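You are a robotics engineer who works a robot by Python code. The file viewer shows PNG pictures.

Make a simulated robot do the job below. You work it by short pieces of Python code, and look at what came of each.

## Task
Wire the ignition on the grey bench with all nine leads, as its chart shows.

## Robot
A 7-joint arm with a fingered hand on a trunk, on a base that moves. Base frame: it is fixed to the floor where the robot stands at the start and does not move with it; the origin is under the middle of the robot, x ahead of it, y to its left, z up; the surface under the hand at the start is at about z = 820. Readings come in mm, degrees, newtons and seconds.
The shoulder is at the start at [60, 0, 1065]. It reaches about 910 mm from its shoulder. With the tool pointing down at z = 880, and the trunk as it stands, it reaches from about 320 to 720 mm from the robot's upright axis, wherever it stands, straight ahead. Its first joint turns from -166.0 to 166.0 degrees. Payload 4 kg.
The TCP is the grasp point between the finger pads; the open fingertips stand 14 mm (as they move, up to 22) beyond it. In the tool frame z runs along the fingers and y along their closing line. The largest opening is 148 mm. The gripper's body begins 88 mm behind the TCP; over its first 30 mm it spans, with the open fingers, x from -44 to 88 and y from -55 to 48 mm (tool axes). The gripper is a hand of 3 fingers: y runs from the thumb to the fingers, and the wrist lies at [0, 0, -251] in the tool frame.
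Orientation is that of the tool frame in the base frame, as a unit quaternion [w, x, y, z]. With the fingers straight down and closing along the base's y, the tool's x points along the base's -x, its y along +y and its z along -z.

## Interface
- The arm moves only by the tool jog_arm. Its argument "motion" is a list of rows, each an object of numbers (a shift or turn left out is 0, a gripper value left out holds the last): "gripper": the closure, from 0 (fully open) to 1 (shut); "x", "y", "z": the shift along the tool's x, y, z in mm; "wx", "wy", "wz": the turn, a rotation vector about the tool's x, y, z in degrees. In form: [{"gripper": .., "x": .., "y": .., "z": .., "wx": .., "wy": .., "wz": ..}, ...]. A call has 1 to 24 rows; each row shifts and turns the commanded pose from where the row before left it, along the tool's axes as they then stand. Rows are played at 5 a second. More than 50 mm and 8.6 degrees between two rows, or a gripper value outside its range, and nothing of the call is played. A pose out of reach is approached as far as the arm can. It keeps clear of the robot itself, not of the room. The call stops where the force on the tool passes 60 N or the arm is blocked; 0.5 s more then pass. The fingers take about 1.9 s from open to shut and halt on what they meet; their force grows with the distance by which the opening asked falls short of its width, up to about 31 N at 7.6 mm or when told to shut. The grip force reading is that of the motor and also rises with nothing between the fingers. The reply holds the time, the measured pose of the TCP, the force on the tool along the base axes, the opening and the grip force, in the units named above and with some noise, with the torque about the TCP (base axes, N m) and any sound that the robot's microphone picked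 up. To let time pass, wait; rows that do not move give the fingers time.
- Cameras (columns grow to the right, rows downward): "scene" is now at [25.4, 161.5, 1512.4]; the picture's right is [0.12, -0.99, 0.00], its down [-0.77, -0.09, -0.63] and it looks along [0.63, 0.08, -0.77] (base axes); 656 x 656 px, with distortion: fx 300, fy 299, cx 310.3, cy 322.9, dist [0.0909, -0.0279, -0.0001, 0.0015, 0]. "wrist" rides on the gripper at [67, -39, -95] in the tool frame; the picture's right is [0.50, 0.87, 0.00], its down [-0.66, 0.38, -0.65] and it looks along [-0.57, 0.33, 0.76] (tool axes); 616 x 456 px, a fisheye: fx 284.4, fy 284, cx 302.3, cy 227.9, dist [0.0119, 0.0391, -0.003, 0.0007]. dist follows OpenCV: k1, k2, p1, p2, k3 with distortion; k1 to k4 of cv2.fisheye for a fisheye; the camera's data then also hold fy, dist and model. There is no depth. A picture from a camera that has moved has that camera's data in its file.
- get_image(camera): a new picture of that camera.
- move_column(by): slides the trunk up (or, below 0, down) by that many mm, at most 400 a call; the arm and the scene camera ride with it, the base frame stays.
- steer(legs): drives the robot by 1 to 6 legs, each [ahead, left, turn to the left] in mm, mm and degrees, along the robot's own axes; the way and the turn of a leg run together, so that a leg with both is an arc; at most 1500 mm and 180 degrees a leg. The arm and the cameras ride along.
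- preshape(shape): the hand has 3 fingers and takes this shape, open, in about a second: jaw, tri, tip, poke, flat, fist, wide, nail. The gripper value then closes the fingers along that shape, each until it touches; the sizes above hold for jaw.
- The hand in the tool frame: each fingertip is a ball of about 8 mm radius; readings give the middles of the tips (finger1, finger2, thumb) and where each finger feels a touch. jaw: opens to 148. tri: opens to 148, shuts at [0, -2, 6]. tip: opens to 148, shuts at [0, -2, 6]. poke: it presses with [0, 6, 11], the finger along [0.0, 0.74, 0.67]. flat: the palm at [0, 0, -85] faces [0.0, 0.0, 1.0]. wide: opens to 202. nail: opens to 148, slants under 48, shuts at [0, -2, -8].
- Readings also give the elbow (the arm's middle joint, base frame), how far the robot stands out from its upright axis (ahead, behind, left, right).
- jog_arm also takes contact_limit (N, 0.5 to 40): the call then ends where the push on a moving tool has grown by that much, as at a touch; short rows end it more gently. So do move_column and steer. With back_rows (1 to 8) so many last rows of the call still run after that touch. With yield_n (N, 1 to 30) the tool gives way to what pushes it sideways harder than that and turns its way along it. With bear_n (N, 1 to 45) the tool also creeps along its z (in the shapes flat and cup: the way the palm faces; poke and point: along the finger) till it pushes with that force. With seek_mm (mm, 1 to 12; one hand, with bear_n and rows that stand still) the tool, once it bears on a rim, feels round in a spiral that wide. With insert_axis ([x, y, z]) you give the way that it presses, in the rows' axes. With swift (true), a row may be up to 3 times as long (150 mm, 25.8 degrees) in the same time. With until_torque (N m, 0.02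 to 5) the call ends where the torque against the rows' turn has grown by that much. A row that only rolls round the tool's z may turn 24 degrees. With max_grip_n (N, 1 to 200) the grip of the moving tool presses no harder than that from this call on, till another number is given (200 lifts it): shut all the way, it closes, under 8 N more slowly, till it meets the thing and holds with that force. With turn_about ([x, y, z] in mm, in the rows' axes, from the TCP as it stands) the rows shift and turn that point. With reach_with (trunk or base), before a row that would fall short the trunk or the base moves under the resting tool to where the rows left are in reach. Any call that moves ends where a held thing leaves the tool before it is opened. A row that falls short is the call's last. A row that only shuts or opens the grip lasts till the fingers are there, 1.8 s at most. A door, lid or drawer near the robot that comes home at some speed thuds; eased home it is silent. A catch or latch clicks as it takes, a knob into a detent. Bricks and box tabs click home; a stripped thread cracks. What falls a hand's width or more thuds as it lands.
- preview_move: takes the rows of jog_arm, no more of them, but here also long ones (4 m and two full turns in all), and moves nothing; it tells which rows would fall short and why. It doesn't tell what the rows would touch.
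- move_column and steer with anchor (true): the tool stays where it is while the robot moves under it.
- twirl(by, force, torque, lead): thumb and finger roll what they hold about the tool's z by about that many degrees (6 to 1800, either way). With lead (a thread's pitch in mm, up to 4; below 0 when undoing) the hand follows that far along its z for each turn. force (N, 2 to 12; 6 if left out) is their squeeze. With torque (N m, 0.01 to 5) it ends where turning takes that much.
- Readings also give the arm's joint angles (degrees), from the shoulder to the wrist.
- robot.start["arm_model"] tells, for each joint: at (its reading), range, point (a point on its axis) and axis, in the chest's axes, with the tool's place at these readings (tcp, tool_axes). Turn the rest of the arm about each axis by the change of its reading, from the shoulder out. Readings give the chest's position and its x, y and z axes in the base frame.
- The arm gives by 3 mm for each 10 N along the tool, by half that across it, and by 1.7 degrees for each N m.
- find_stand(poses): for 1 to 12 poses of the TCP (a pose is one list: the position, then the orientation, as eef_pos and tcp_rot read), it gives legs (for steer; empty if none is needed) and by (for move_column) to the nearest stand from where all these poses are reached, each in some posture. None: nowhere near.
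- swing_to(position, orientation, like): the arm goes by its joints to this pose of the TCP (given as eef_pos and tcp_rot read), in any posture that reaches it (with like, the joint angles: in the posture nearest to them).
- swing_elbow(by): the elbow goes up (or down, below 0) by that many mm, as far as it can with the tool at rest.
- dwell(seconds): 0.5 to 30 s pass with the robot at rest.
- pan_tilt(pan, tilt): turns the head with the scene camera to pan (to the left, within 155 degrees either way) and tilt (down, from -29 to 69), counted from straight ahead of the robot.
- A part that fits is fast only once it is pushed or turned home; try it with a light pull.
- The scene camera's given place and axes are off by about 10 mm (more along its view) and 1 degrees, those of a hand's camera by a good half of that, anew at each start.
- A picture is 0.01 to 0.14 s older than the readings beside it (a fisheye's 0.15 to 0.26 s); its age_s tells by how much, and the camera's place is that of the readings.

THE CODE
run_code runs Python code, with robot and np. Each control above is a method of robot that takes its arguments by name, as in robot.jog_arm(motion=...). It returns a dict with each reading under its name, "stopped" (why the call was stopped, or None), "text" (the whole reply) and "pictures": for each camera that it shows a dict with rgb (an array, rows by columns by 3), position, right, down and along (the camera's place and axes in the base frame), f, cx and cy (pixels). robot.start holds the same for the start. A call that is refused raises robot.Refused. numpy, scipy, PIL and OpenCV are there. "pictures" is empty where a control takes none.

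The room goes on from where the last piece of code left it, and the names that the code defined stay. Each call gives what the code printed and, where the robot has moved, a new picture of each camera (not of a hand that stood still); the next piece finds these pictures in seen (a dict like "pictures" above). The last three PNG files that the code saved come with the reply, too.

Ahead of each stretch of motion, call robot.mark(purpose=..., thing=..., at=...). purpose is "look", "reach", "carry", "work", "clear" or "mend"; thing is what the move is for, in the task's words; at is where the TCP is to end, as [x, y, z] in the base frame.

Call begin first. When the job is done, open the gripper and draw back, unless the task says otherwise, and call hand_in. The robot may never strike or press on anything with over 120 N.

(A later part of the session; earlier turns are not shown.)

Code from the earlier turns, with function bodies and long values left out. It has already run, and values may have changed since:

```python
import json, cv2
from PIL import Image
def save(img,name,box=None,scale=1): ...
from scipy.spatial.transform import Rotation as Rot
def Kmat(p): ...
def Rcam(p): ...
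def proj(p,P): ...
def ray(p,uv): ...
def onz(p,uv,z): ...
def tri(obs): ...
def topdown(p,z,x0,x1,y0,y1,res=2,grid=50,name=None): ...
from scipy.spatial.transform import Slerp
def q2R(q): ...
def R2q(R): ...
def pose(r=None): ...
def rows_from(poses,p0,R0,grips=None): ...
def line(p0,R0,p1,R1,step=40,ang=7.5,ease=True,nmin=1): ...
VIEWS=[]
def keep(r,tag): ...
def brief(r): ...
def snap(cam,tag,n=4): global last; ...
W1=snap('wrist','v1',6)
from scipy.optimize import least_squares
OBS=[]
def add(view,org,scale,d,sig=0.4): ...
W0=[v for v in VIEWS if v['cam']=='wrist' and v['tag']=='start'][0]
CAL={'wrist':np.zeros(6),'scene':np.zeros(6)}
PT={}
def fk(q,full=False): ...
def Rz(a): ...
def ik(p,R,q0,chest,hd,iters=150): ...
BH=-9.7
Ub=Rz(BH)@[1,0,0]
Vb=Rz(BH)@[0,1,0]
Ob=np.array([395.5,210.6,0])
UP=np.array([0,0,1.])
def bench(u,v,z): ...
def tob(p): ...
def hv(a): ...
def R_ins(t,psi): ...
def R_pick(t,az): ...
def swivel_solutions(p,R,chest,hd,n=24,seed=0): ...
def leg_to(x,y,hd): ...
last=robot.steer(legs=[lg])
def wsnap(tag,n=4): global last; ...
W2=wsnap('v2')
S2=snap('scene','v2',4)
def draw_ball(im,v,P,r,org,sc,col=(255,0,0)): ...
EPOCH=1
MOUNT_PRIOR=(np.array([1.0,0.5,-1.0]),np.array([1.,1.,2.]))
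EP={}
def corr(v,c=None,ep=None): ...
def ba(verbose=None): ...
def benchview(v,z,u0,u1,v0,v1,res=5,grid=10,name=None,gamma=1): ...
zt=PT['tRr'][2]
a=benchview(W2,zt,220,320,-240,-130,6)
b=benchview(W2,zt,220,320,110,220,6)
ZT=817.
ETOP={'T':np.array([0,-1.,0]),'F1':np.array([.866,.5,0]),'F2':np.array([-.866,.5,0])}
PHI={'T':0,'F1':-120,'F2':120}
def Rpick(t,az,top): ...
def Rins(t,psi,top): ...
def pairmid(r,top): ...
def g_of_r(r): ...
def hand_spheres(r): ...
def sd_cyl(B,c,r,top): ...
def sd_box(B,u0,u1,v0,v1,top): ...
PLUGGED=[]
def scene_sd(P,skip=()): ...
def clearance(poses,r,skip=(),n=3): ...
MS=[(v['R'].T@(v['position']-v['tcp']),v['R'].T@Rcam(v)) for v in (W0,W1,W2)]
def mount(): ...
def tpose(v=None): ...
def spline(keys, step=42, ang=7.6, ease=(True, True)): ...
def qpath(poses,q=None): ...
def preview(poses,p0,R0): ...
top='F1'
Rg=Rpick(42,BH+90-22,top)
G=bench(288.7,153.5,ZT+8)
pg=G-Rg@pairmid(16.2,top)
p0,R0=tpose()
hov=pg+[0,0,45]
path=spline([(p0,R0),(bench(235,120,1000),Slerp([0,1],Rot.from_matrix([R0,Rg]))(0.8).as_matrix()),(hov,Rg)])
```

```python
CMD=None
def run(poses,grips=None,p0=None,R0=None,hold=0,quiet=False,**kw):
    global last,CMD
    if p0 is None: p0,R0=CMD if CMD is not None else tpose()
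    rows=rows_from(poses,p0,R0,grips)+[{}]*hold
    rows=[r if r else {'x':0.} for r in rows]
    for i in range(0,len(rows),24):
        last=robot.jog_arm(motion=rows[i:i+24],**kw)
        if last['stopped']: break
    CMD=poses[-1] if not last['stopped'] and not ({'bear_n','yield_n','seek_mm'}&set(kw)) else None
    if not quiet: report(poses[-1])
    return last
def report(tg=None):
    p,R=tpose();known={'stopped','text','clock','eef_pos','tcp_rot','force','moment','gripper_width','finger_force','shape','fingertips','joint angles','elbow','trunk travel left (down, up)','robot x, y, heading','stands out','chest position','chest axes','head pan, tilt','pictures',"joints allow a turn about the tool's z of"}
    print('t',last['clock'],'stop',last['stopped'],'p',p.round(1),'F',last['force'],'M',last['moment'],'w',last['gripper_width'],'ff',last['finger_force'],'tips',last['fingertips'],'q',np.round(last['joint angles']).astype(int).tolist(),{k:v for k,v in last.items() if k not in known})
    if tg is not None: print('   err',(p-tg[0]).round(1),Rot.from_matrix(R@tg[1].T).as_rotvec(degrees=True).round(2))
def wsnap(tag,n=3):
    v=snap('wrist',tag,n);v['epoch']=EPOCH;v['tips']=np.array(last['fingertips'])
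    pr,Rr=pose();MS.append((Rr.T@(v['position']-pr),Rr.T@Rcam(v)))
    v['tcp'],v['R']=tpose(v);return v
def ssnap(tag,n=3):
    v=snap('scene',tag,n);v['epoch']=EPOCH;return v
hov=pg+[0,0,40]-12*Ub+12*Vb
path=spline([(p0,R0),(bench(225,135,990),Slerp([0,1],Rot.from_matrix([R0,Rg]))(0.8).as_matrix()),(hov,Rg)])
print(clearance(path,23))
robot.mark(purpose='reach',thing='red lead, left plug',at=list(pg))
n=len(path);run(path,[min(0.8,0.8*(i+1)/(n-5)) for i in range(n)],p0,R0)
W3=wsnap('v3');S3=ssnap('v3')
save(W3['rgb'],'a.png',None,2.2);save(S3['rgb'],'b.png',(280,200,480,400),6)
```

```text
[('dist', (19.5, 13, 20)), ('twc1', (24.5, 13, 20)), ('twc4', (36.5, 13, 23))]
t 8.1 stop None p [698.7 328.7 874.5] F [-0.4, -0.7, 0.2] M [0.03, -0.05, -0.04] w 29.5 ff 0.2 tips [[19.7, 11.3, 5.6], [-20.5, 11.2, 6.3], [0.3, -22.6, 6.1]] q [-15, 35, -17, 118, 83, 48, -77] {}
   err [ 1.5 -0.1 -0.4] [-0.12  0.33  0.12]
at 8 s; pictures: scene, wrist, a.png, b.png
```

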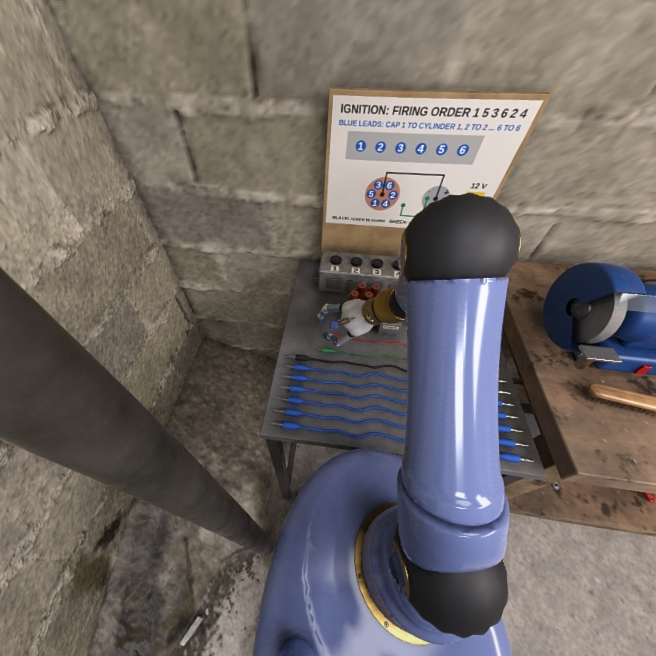

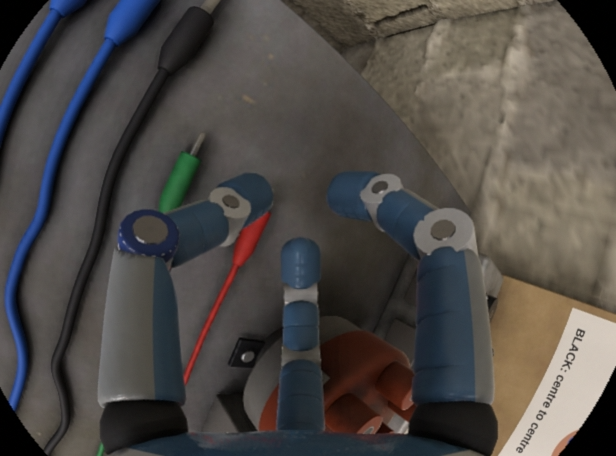

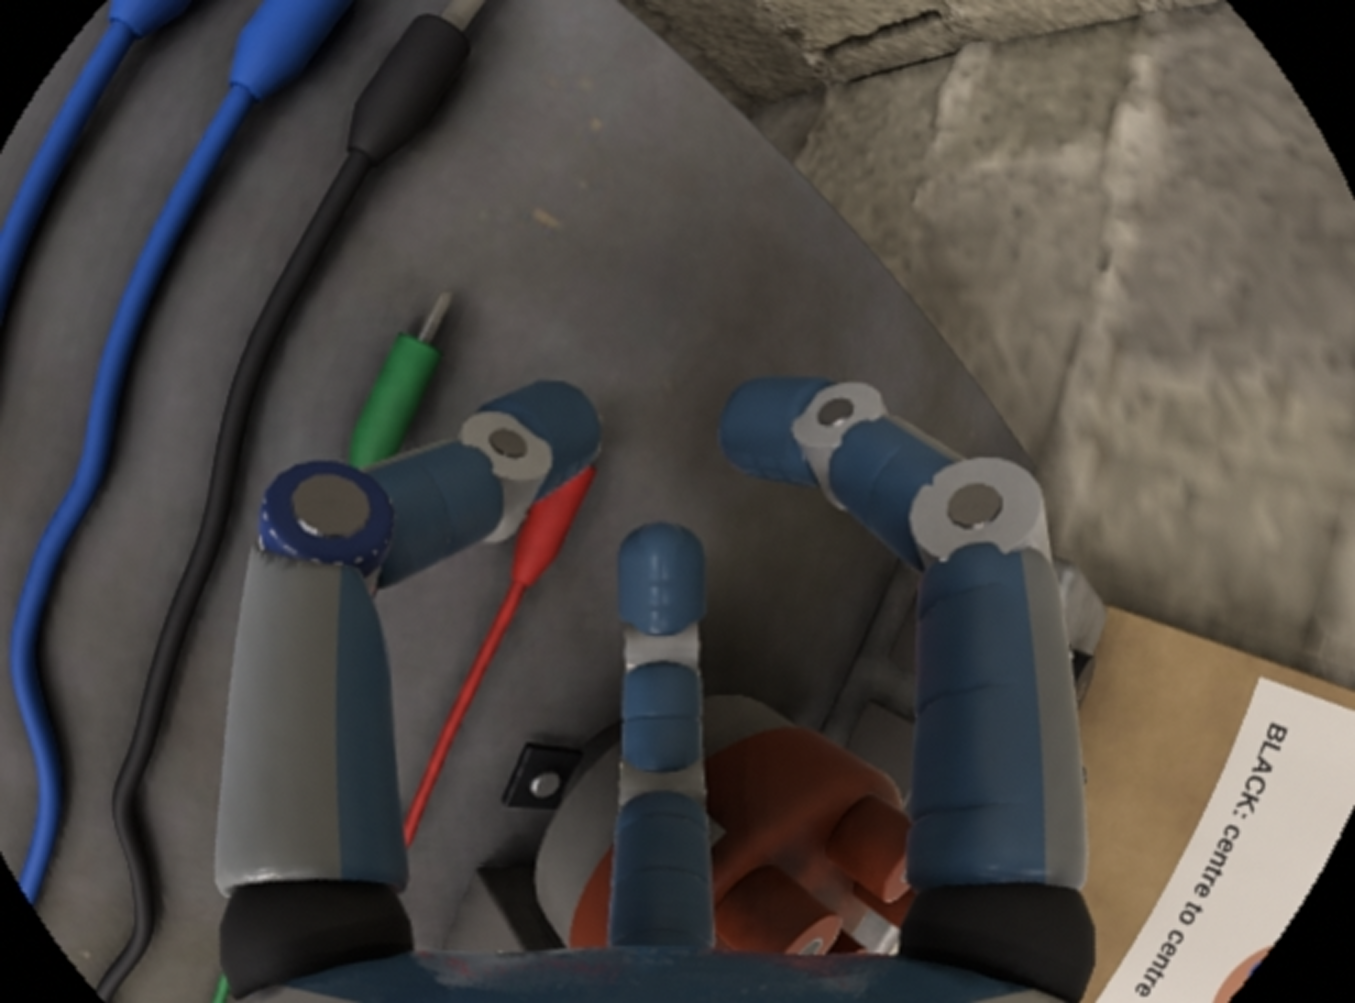

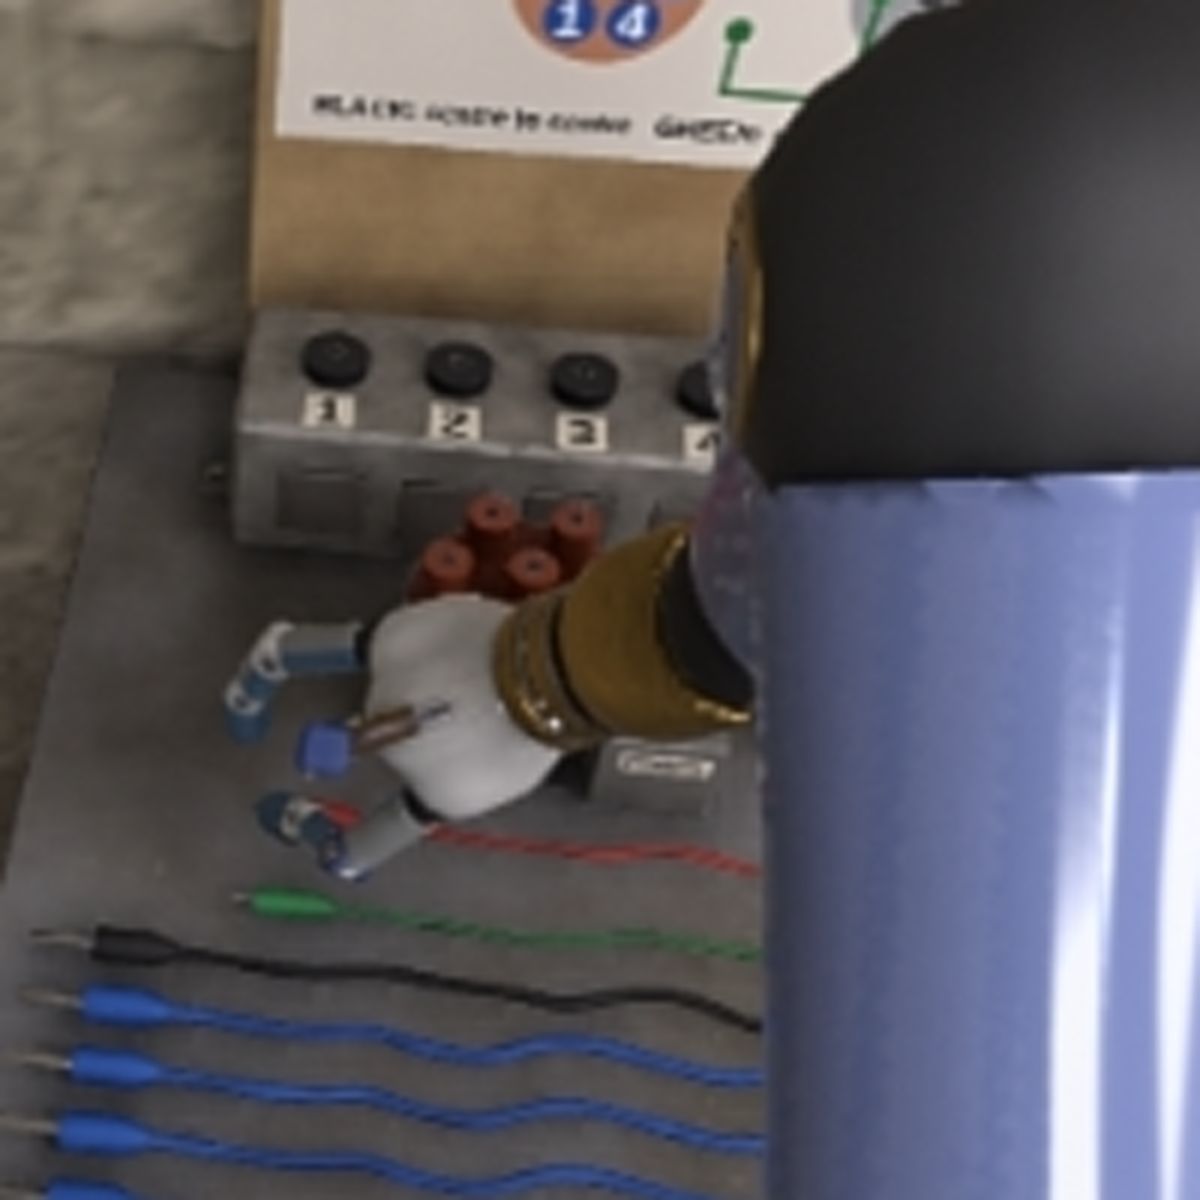

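```python
def toolcam(v):
    q=corr(v);R,p=v['R'],v['tcp'];q['position']=R.T@(q['position']-p)
    for k in('right','down','along'): q[k]=R.T@q[k]
    return q
def onplane(q,uv,n,d):
    r=ray(q,uv);return q['position']+r*(d-n@q['position'])/(n@r)
def px(xy,org=(0,0),sc=2.2): return np.array(org)+(np.array(xy,float)+.5)/sc-.5
for v,pts in ((W3,{'mid':(330,505),'dist':(507,443),'base':(315,930)}),(W2,{'mid':(214,499),'dist':(250,343),'base':(315,930)})):
    q=toolcam(v)
    for k,xy in pts.items(): print(k,[onplane(q,px(xy),np.array([1.,0,0]),d).round(1) for d in (0,9,11)])
q=toolcam(W3)
for k,xy in {'tipend':(661,522),'distk':(661,650),'midk':(661,785),'low':(661,940)}.items(): print(k,ray(q,px(xy)),q['position'])
print([proj(q,np.array([-.866*r,.5*r,z]))*2.2 for r,z in ((23,6),(35,-10),(58,-35),(38,-88))])
```

```text
mid [array([  0. , -53.2, -36.7]), array([  9. , -51.2, -44.5]), array([ 11. , -50.8, -46.3])]
dist [array([  0. , -31.9,  -8.2]), array([  9. , -32.8, -19.8]), array([ 11. , -33. , -22.4])]
base [array([  0. , -37.6, -88.2]), array([  9. , -37.7, -89.2]), array([ 11. , -37.8, -89.4])]
mid [array([  0. , -67.4, -42.4]), array([  9. , -63.6, -49.2]), array([ 11. , -62.7, -50.8])]
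dist [array([  0. , -80.6,  -8.8]), array([  9. , -75.1, -20.1]), array([ 11. , -73.8, -22.5])]
base [array([  0. , -36.8, -87.7]), array([  9. , -37. , -88.7]), array([ 11. , -37. , -88.9])]
tipend [-0.59  0.33  0.73] [ 67.84 -38.54 -95.58]
distk [-0.71  0.4   0.58] [ 67.84 -38.54 -95.58]
midk [-0.8   0.45  0.39] [ 67.84 -38.54 -95.58]
low [-0.86  0.48  0.16] [ 67.84 -38.54 -95.58]
[array([665.69, 543.46]), array([665.97, 631.04]), array([666.49, 775.11]), array([ 666.1 , 1006.04])]
at 8 s; pictures: none, as the robot has not moved
```

```python
def hand_spheres(r):
    S=[];dk=np.array([r+10+(23-r)*0.25,-19.]);mk=np.array([51-(23-r)*0.25,-45.]);b=np.array([38,-89.]);tp=np.array([r,6.])
    for e in ETOP.values():
        for (rr,z),rad in ((tp,8),(tp*.6+dk*.4,9.5),(dk,10.5),((dk+mk)/2,11),(mk,13),(mk*.67+b*.33,12),(mk*.33+b*.67,12),(b,15)):
            S.append(np.r_[e*rr+[0,0,z],rad])
    for z in (-118,-135): S.append([0,0,z,48])
    for z in (-170,-200): S.append([0,0,z,40])
    for z in (-230,-251): S.append([0,0,z,50])
    S.append([72,-41,-100,19]);S.append([55,-32,-118,12])
    return np.array(S)
def crop(v,box,sc,gamma=1):
    im=cv2.resize(v['rgb'][box[1]:box[3],box[0]:box[2]],None,fx=sc,fy=sc,interpolation=cv2.INTER_CUBIC)
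    return ((im/255.)**gamma*255).astype(np.uint8) if gamma!=1 else im
def poly(im,q,P,org,sc,col=(0,255,0),closed=False):
    uv=(proj(q,np.array(P))-org[:2]+.5)*sc-.5;cv2.polylines(im,[np.round(uv*8).astype(np.int32)],closed,col,1,cv2.LINE_AA,3)
def circ(c,r,z): a=np.linspace(0,2*np.pi,60);return np.stack([c[0]+r*np.cos(a),c[1]+r*np.sin(a),a*0+z],1)
ims=[]
for v,box,sc in ((W3,(210,290,430,440),5),(W0,(160,215,260,315),7.5)):
    im=crop(v,box,sc,.7);q=corr(v);o=np.array(box)
    poly(im,q,circ(PT['c0'],45,ZT),o,sc);poly(im,q,circ(PT['c0'],52,865),o,sc,(255,255,0));poly(im,q,circ(PT['c0'],52,898),o,sc,(0,255,255));ims.append(im)
Image.fromarray(np.hstack(ims)).save('a.png')
im=crop(S2,(330,270,470,350),9,.7);o=np.array((330,270));q=corr(S2)
poly(im,q,circ(PT['c0'],45,ZT),o,9);poly(im,q,circ(PT['c0'],52,865),o,9,(255,255,0));poly(im,q,circ(PT['coil'],42,ZT),o,9);poly(im,q,circ(PT['coil'],42,903),o,9)
Image.fromarray(im).save('b.png')
benchview(W3,ZT+6,190,340,60,240,6,name='c.png');
```

```text
at 8 s; pictures: a.png, b.png, c.png
```

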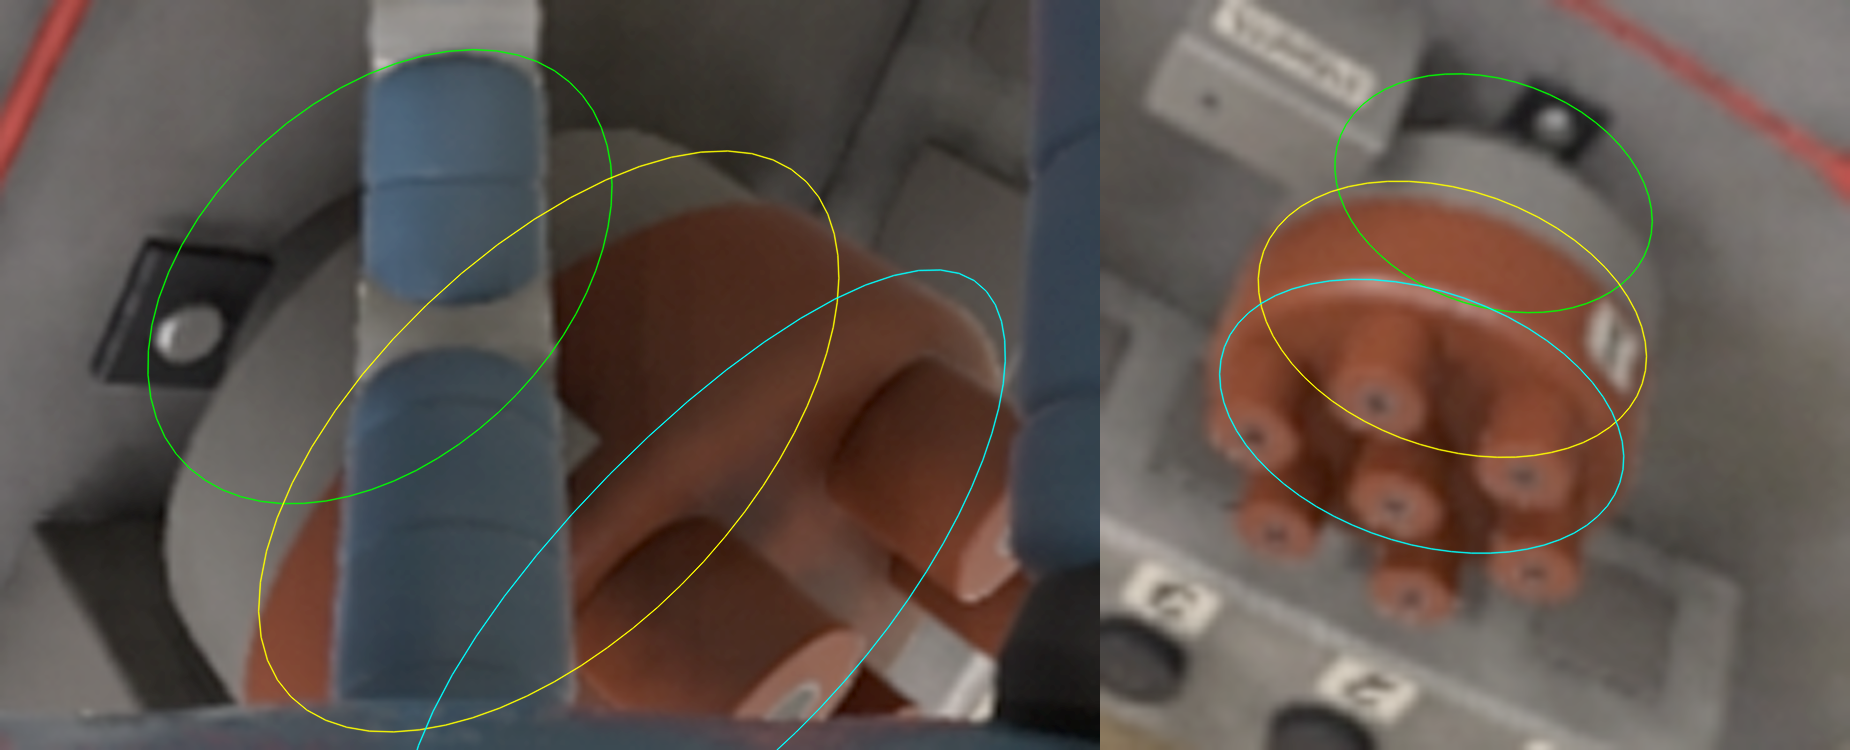

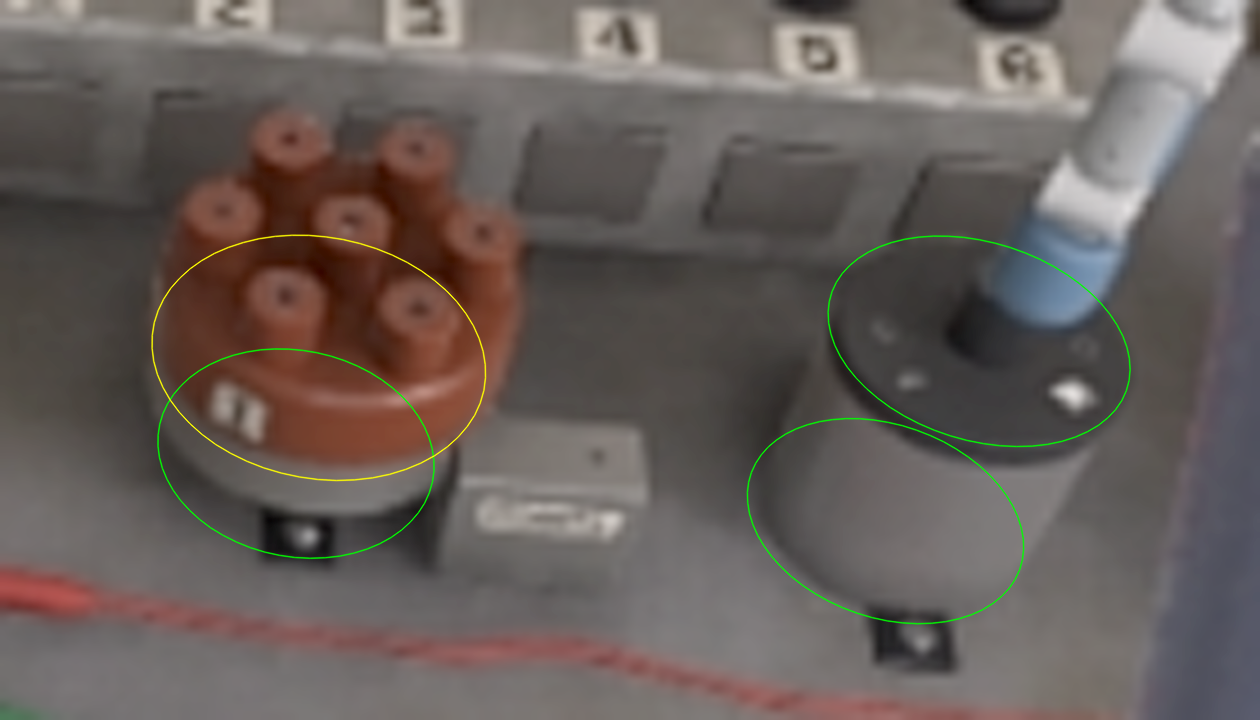

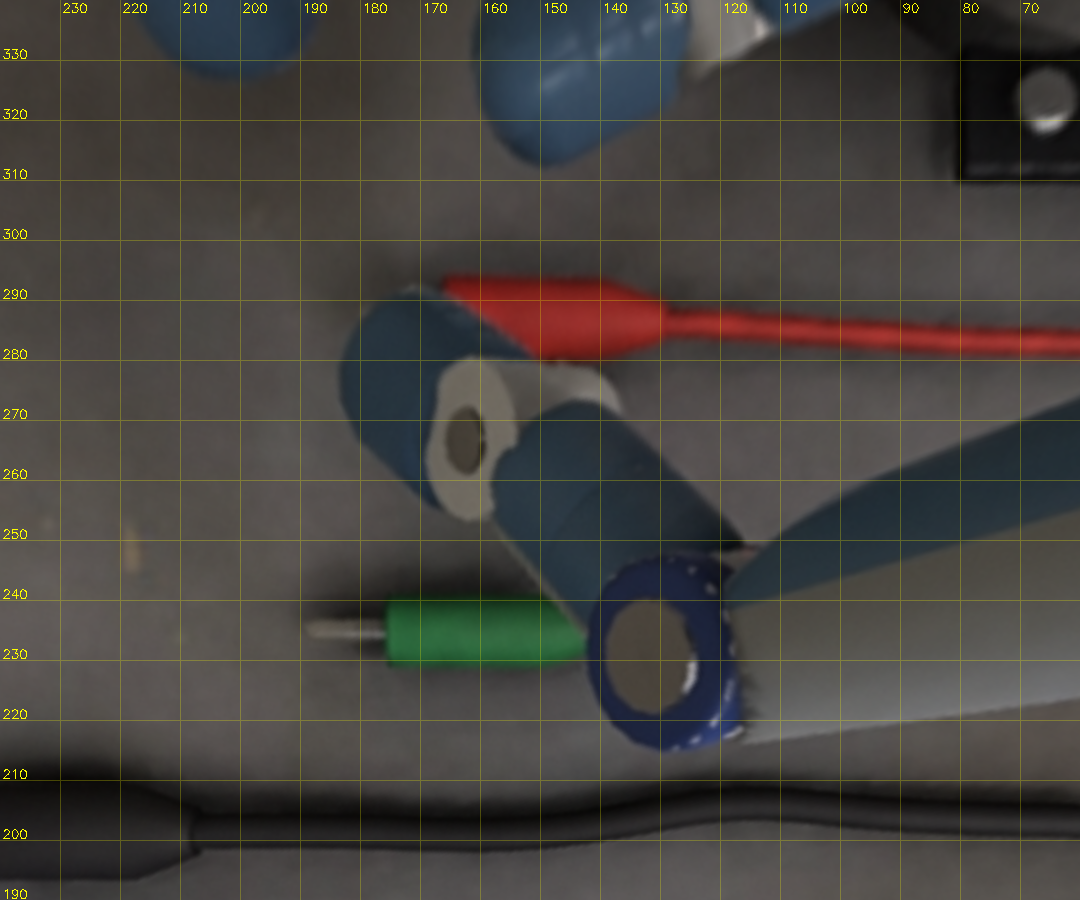

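```python
add(W3,(210,290),5,{'sdist':(189,333),'c1':(803,697)},0.5)
add(W3,(0,0),2.2,{'tLg':(446,294),'rust1':(545,217),'rLk':(361,152),'rL6':(242,88),'rLr':(520,583)},0.7)
add(W0,(60,0),3.4,{'tLg':(808,801),'rust1':(834,833),'rLk':(876,786),'rL6':(911,752),'rLr':(673,806),'tLr':(736,846)},0.6)
add(S2,(270,245),6.5,{'tLg':(316,681),'rust1':(240,649),'rLk':(260,738),'rL6':(248,802),'rLr':(457,596)},0.5)
add(W2,(300,130),6.5,{'rLr':(815,283)},0.6)
MOUNT_PRIOR=(np.array([1.0,0.5,-1.0]),np.array([1.5,1.5,3.]))
ba(['sdist','c1','c0','tLg','tLr','rust1','rLk','rL6','rLr','plus','v12','tRr'])
print(mount()[0])
benchview(W3,ZT+6,190,340,60,240,6,name='c.png');
```

```text
cal {'wrist': array([-0.41, -0.21, -3.12,  0.19, -0.29,  0.23]), 'scene': array([12.01,  6.65,  8.48, -0.39,  0.48, -0.67])} sd [0.95 1.04 2.84 0.19 0.12 0.14] rms 0.51 EP {0: array([-2.94,  1.56,  1.46,  0.04, -0.08,  0.01])}
dv [('v2', [-0.26, -0.07, -0.12, 0.05, -0.04, -0.0]), ('v2', [-0.17, 0.04, 0.03, -0.01, -0.07, -0.03]), ('v3', [-0.04, -0.14, 0.19, 0.01, 0.0, 0.03])]
c0 [763.7 217.9 923.5] b [361.7  69.2] sd [1.7 0.9 2.8] [0.8, 0.7, 0.3, 0.5, 0.5]
c1 [735.  242.6 923.2] b [329.2  88.7] sd [1.6 0.8 2.6] [1.0, 0.7, 0.3, 0.5, 0.7, 0.7]
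plus [723.7   7.8 903.6] b [ 357.7 -144.6] sd [1.8 1.  2.8] [1.0, 1.1, 0.5]
rL6 [596.3 386.2 828.8] b [168.3 206.9] sd [1.7 1.1 2.9] [0.6, 0.7, 0.6]
rLk [625.6 381.5 829.7] b [198.  207.2] sd [1.7 1.1 3.1] [0.4, 1.1, 0.7]
rLr [696.5 292.2 825.4] b [282.9 131.1] sd [1.7 0.9 3. ] [1.0, 0.9, 0.5, 1.1]
rust1 [675.6 386.9 819.7] b [246.4 221. ] sd [2.  1.2 3.7] [0.2, 0.5, 0.7]
sdist [722.6 223.6 823. ] b [320.2  67.9] sd [1.6 0.9 2.8] [0.9, 0.6, 0.8, 0.3, 0.7]
tLg [655.7 357.8 826.3] b [231.6 189. ] sd [1.8 1.  3.5] [0.0, 0.4, 0.9]
tLr [707.2 339.1 826.3] b [285.6 179.2] sd [1.8 1.2 3. ] [0.6, 0.6, 0.3]
tRr [628.6 -59.6 825.6] b [ 275.3 -227.1] sd [1.8 1.2 2.9] [0.2, 0.8, 0.5, 0.4]
v12 [707.4 -83.6 869.4] b [ 357.1 -237.4] sd [1.8 1.2 2.8] [1.0, 0.4, 0.2, 0.7]
[ 66.96 -39.33 -94.14]
at 8 s; pictures: c.png
```

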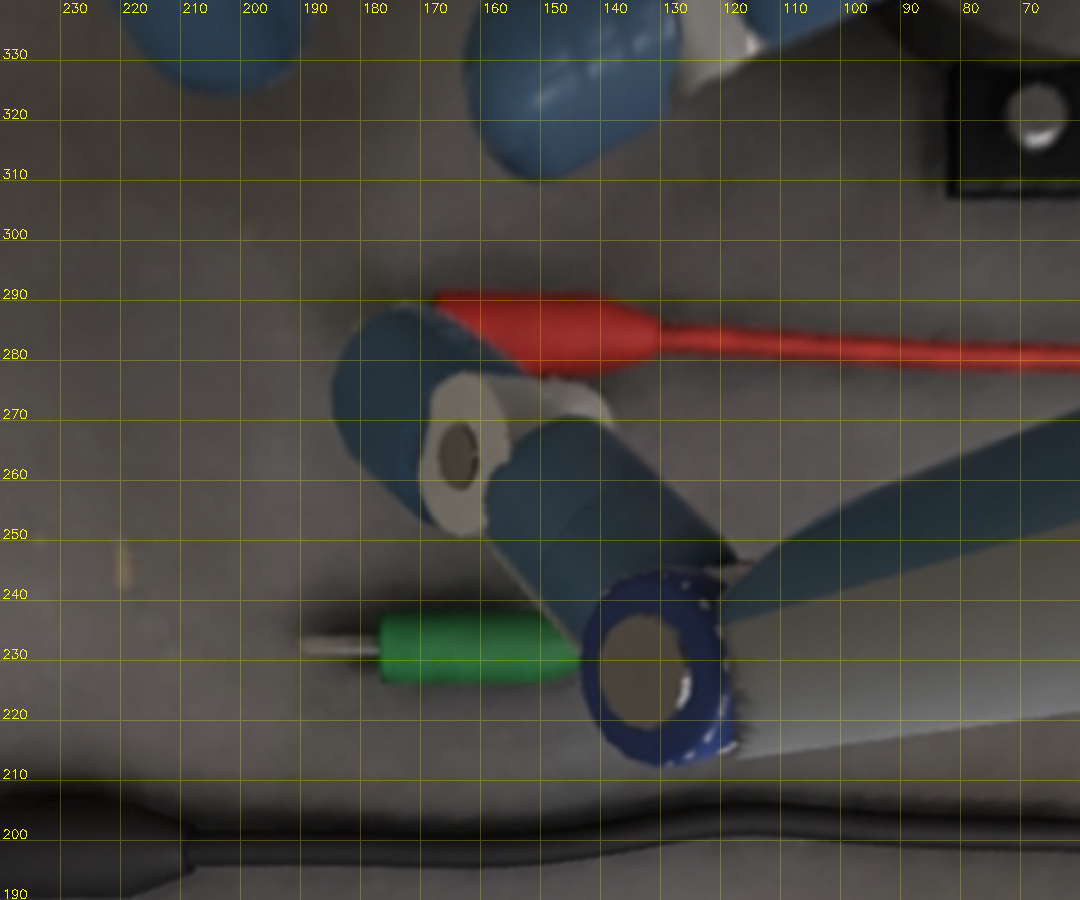

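```python
ZT=819.
_ssd=scene_sd
def scene_sd(P,skip=()):
    B=np.stack([(P-Ob)@Ub,(P-Ob)@Vb,P[:,2]],1);D={}
    D['table']=sd_box(B,-3,610,-294,290,ZT);D['dist']=sd_cyl(B,tob(PT['c0']),51,899);D['coilb']=sd_cyl(B,tob(PT['coil']),42,PT['plus'][2])
    for k in ('c0','c1','c2','c3','c4','c5','c6','coil'): D['tw'+k]=sd_cyl(B,tob(PT[k]),10,PT[k][2])
    for k in range(1,7): D['well%d'%k]=sd_cyl(B,tob(PT['z%d'%k]),16,PT['z%d'%k][2])
    a=tob(PT['pts']);D['ptsb']=sd_box(B,a[0]-15,a[0]+15,a[1]-14,a[1]+44,a[2]);a=tob(PT['v12']);D['v12b']=sd_box(B,a[0]-28,a[0]+28,a[1]-24,a[1]+24,a[2]);D['block']=sd_box(B,472,556,-185,210,903)
    D['board']=sd_box(B,578,700,-200,230,1400);D['grinder']=sd_box(B,150,600,-700,-335,1080)
    for k in PLUGGED: D['pl'+k]=sd_cyl(B,tob(PT[k]),6 if k in('plus','minus','pts','v12') else 8,PT[k][2]+36)
    return {k:v for k,v in D.items() if k not in skip}
for nm,G,az,sg,top in (('L',bench(284.3,148,ZT+8),BH+90-2,-1,'F1'),('R',bench(276,-194,ZT+8),BH-90-1,1,'T')):
    for t in (36,42,50):
        print(nm,t,[(y,clearance([(G-Rpick(t,az+sg*y,top)@pairmid(17,top),Rpick(t,az+sg*y,top))],21,skip=('table',),n=1)[0][1][0]) for y in (0,10,15,20,25,30,35)])
```

```text
L 36 [(0, -16.3), (10, -12.6), (15, -9.9), (20, -6.5), (25, -2.4), (30, 2.1), (35, 6.9)]
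L 42 [(0, -18.6), (10, -13.5), (15, -10.3), (20, -6.4), (25, -1.9), (30, 3.0), (35, 8.1)]
L 50 [(0, -19.8), (10, -14.4), (15, -10.6), (20, -6.2), (25, -1.2), (30, 4.0), (35, 9.6)]
R 36 [(0, -7.4), (10, -1.9), (15, 0.6), (20, 3.8), (25, 7.7), (30, 12.0), (35, 16.8)]
R 42 [(0, -9.1), (10, -3.0), (15, 0.0), (20, 3.7), (25, 8.0), (30, 12.8), (35, 17.9)]
R 50 [(0, -9.7), (10, -4.0), (15, -0.4), (20, 3.8), (25, 8.6), (30, 13.7), (35, 19.2)]
at 8 s; pictures: none, as the robot has not moved
```

```python
top='F1';az=BH+90-2-33;Rg=Rpick(42,az,top);r=26
G=bench(284.3,149,ZT+8);pg=G-Rg@pairmid(r,top)
p0,R0=CMD
path=spline([(p0,R0),(pg+[0,0,24]-3*Ub+2*Vb,Rg),(pg+[0,0,7],Rg)],step=12,ang=4)
print(len(path),clearance(path,r),clearance([(pg,Rg)],r))
run(path,[g_of_r(r)]*len(path))
W4=wsnap('v4');save(W4['rgb'],'a.png',(150,100,450,400),4)
```

```text
6 [('dist', (4.2, 5, 20)), ('table', (7.0, 5, 0)), ('twc1', (9.5, 0, 20))] [('table', (-0.0, 0, 0)), ('dist', (4.2, 0, 20)), ('twc1', (10.3, 0, 20))]
t 9.8 stop None p [704.7 312.1 847.4] F [-0.3, 0.1, 0.8] M [0.04, 0.05, -0.02] w 36.5 ff 0.0 tips [[23.5, 13.4, 5.4], [-22.9, 12.7, 6.2], [-0.1, -26.2, 5.7]] q [-14, 36, -16, 122, 100, 42, -83] {}
   err [-0.1 -1.5  0.2] [0.13 0.31 0.36]
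at 10 s; pictures: scene, wrist, a.png
```

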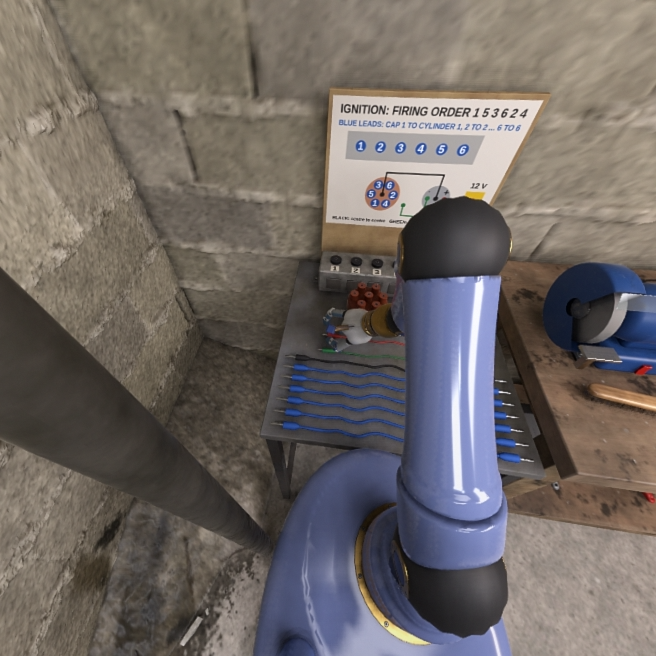

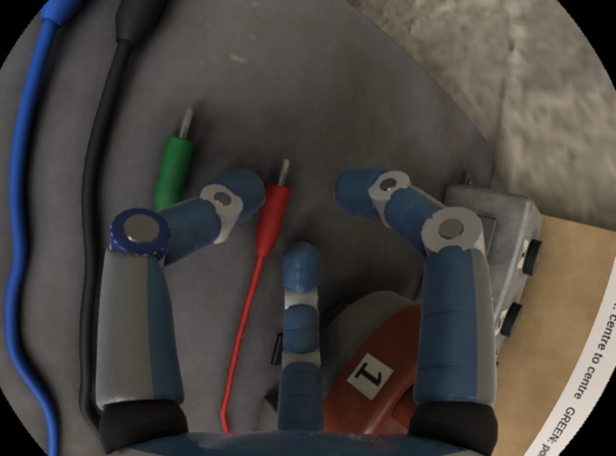

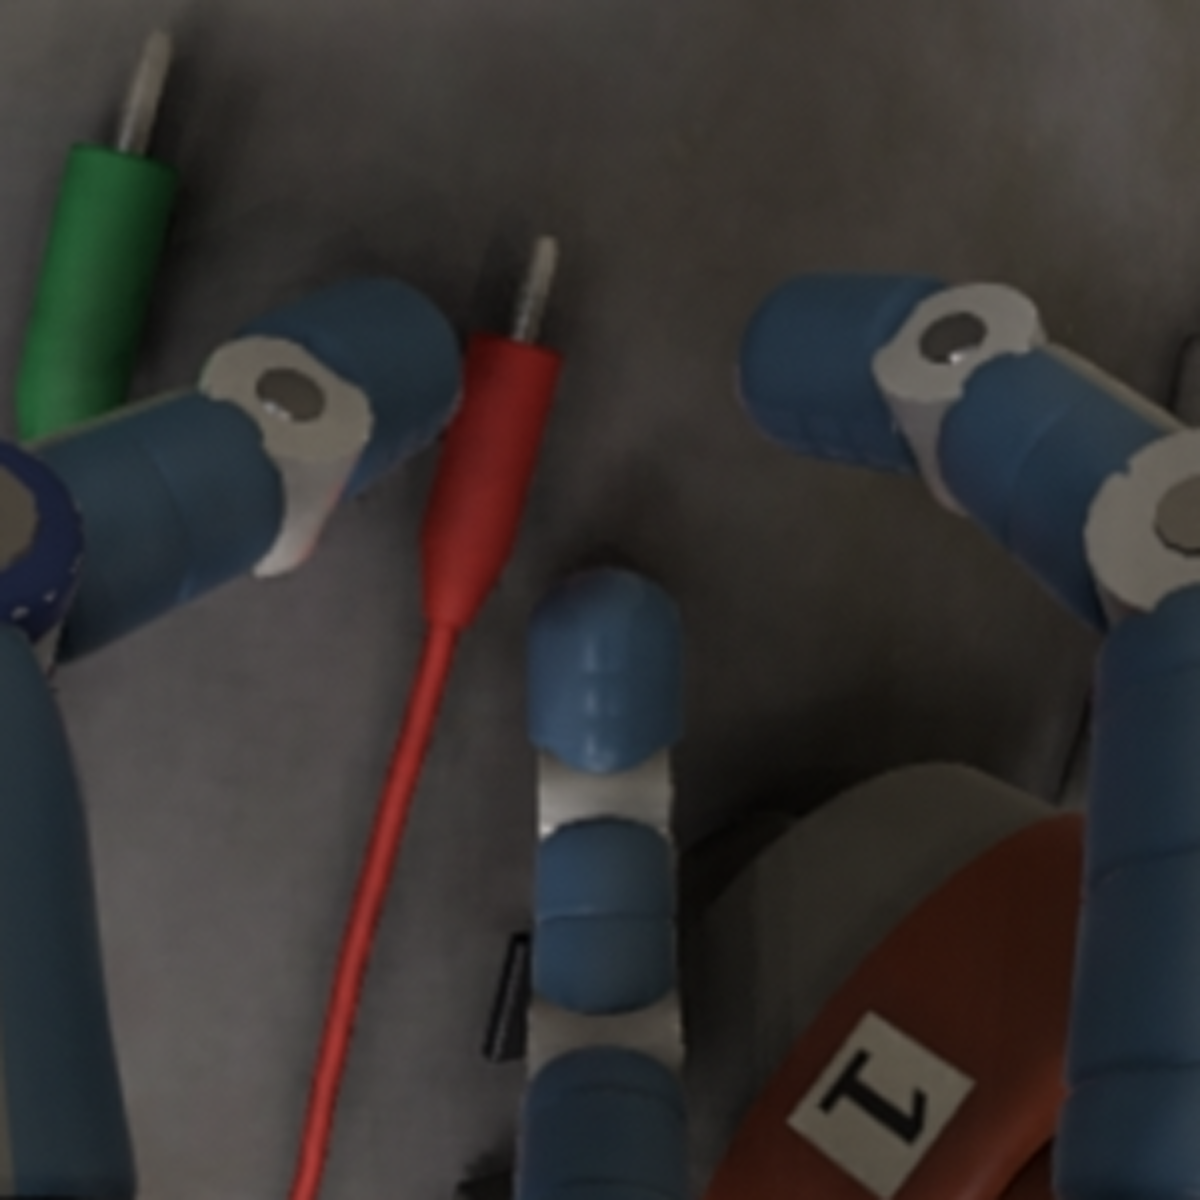

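```python
add(W4,(150,100),4,{'tLg':(160,33),'tLr':(546,238),'rLr':(445,622)},0.6)
add(W4,(0,0),1,{'rust1':(237,59),'rLk':(126,40),'rL6':(50,21)},0.9)
ba(['sdist','c0','tLg','tLr','rust1','rLk','rL6','rLr','plus','v12','tRr'])
def tipsb(r=None):
    p,R=tpose();return [tob(p+R@np.array(t)).round(1) for t in last['fingertips']]
print(tipsb())
p0,R0=CMD
run([(p0-[0,0,1.5*(i+1)],R0) for i in range(7)],contact_limit=2.5)
print(tipsb());print(last['text'])
```

```text
cal {'wrist': array([-0.39,  0.13, -4.47,  0.3 , -0.25,  0.24]), 'scene': array([11.76,  5.38,  6.35, -0.52,  0.5 , -0.69])} sd [0.93 1.02 2.65 0.18 0.12 0.14] rms 0.54 EP {0: array([-2.98,  1.8 ,  1.69,  0.04, -0.09,  0.03])}
dv [('v2', [-0.18, 0.05, 0.01, -0.02, -0.08, -0.03]), ('v3', [-0.32, 0.09, 0.45, -0.01, -0.02, 0.05]), ('v4', [0.22, -0.21, -0.22, 0.02, 0.01, 0.0])]
c0 [762.5 217.9 924.1] b [360.6  69. ] sd [1.6 0.8 2.7] [0.8, 0.7, 0.3, 0.5, 0.5]
plus [722.5   7.6 904.5] b [ 356.5 -145. ] sd [1.7 0.9 2.7] [1.0, 1.1, 0.5]
rL6 [595.3 386.2 828.6] b [167.3 206.8] sd [1.5 1.  2.7] [0.7, 0.8, 0.6, 1.4]
rLk [625.  381.7 829. ] b [197.4 207.3] sd [1.5 1.  2.9] [0.6, 1.2, 0.7, 1.0]
rLr [695.1 291.8 826.7] b [281.6 130.6] sd [1.5 0.8 2.8] [0.3, 1.0, 0.4, 1.0, 0.9]
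rust1 [676.  387.4 817.9] b [246.7 221.5] sd [1.8 1.2 3.5] [1.2, 0.4, 0.7, 1.4]
sdist [721.6 223.5 823.7] b [319.2  67.7] sd [1.5 0.8 2.7] [0.9, 0.6, 1.0, 0.4, 1.1]
tLg [655.1 357.9 826. ] b [231.1 189. ] sd [1.5 0.9 3.3] [0.4, 0.4, 0.9, 0.7]
tLr [705.8 340.2 825.3] b [284. 180.] sd [1.6 0.8 2.8] [0.8, 0.8, 0.7, 1.1]
tRr [627.3 -59.9 826.8] b [ 274.  -227.5] sd [1.6 1.1 2.8] [0.2, 0.9, 0.5, 0.4]
v12 [706.2 -83.7 870.4] b [ 355.9 -237.8] sd [1.7 1.1 2.7] [1.0, 0.5, 0.2, 0.7]
[array([301.1, 172.1, 861.1]), array([302.7, 135. , 833.4]), array([265.5, 160.5, 834.2])]
t 11.1 stop stopped in row 4: the force on the tool changed by as much as was asked; the commanded pose now lies on the row's line, as far along as the tool got p [705.3 313.6 843.6] F [-0.5, 0.7, 0.6] M [0.0, 0.02, 0.02] w 36.5 ff 0.1 tips [[23.5, 13.4, 5.4], [-22.9, 12.7, 6.2], [-0.1, -26.2, 5.7]] q [-14, 37, -16, 122, 101, 42, -84] {'touch': [None, None, [-5.2, -27.8, 15.1]], 'stopped in row 4': "the force on the tool changed by as much as was asked; the commanded pose now lies on the row's line, as far along as the tool got"}
   err [0.5 0.  7. ] [0.16 0.38 0.11]
[array([301.6, 173.2, 857.6]), array([303. , 136.1, 829.9]), array([266. , 161.8, 830.7])]
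clock: 11.1
eef_pos: [706.6, 314.6, 842.9]
tcp_rot: [-0.051, 0.74, 0.57, 0.354]
force: [-0.5, 0.7, 0.6]
moment: [0.0, 0.02, 0.02]
gripper_width: 36.5
finger_force: 0.1
shape: jaw
fingertips: [[23.5, 13.4, 5.4], [-22.9, 12.7, 6.2], [-0.1, -26.2, 5.7]]
touch: [-, -, [-5.2, -27.8, 15.1]]
joint angles: [-14.1, 37.0, -15.5, 122.2, 100.8, 41.7, -83.8]
elbow: [441.4, 258.1, 1312.5]
joints allow a turn about the tool's z of: [260.0, -90.0]
trunk travel left (down, up): [-500.0, 90.0]
robot x, y, heading: [156.2, 264.4, -9.8]
stands out: [568.0, 340.0, 336.0, 316.0]
chest position: [152.1, 263.6, 1064.6]
chest axes: [[0.9855, -0.1696, 0.0], [0.1696, 0.9855, -0.0001], [0.0, 0.0001, 1.0]]
head pan, tilt: [6.9, 50.7]
stopped in row 4: the force on the tool changed by as much as was asked; the commanded pose now lies on the row's line, as far along as the tool got
at 11 s; pictures: scene, wrist
```

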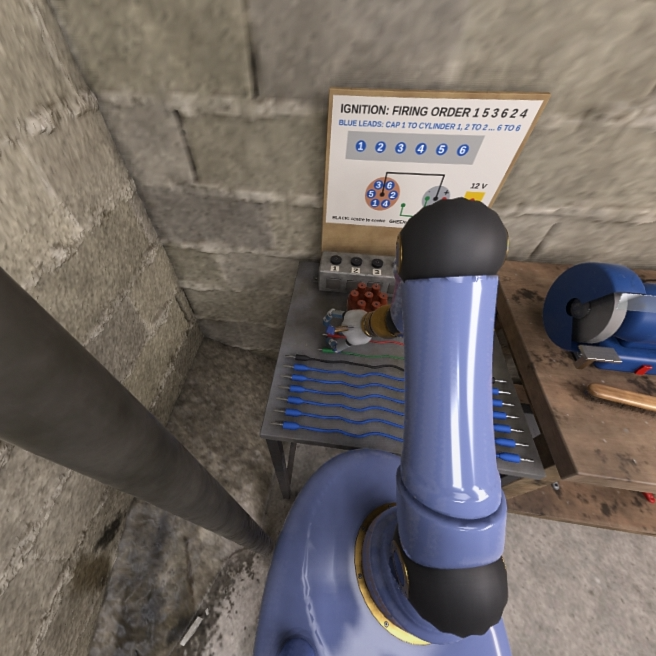

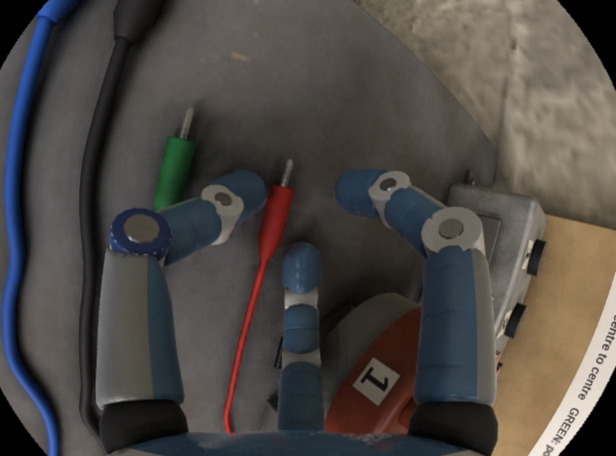

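```python
ZT=820.;RB=10.
def cur():
    p,R=tpose();p2,R2=pose();return (p+p2)/2,Rot.from_matrix([R,R2]).mean().as_matrix()
p0,R0=cur();print(p0)
r=23;Rg=Rpick(42,BH+90-2-14,top);pg=bench(265,148,ZT+RB+1.2)-Rg@pairmid(r,top)
Rm=Rpick(42,BH+90-2-27,top);pm=bench(273,152,ZT+RB+1.4)-Rm@pairmid(25,top)
path=spline([(p0,R0),(pm,Rm),(pg,Rg)],step=5,ang=4)
print(len(path),clearance(path,r,skip=('table',)))
robot.mark(purpose='reach',thing='red lead, left plug',at=list(pg))
run(path,[None]*3+[g_of_r(r)]*(len(path)-3),p0,R0)
print(tipsb())
W5=wsnap('v5');save(W5['rgb'],'a.png',(150,100,450,400),4);benchview(W5,ZT+6,210,320,90,210,7,name='b.png');
```

```text
[705.97 314.1  843.26]
7 [('dist', (4.2, 0, 20)), ('twc1', (9.6, 0, 20)), ('twc4', (28.1, 0, 20))]
t 12.9 stop None p [681.9 314.9 843.2] F [0.2, -0.7, 1.1] M [-0.01, 0.05, 0.01] w 30.9 ff 0.1 tips [[20.0, 11.0, 6.4], [-22.4, 12.4, 7.0], [-0.6, -21.8, 5.5]] q [-11, 40, -17, 117, 82, 52, -85] {'touch': [None, None, [1.6, -29.7, 7.4]]}
   err [-1.7 -1.1 -0.2] [ 0.06 -0.03 -0.1 ]
[array([270.1, 171.5, 853.9]), array([284.3, 140. , 829.4]), array([245.5, 151.5, 831.7])]
at 13 s; pictures: scene, wrist, a.png, b.png
```

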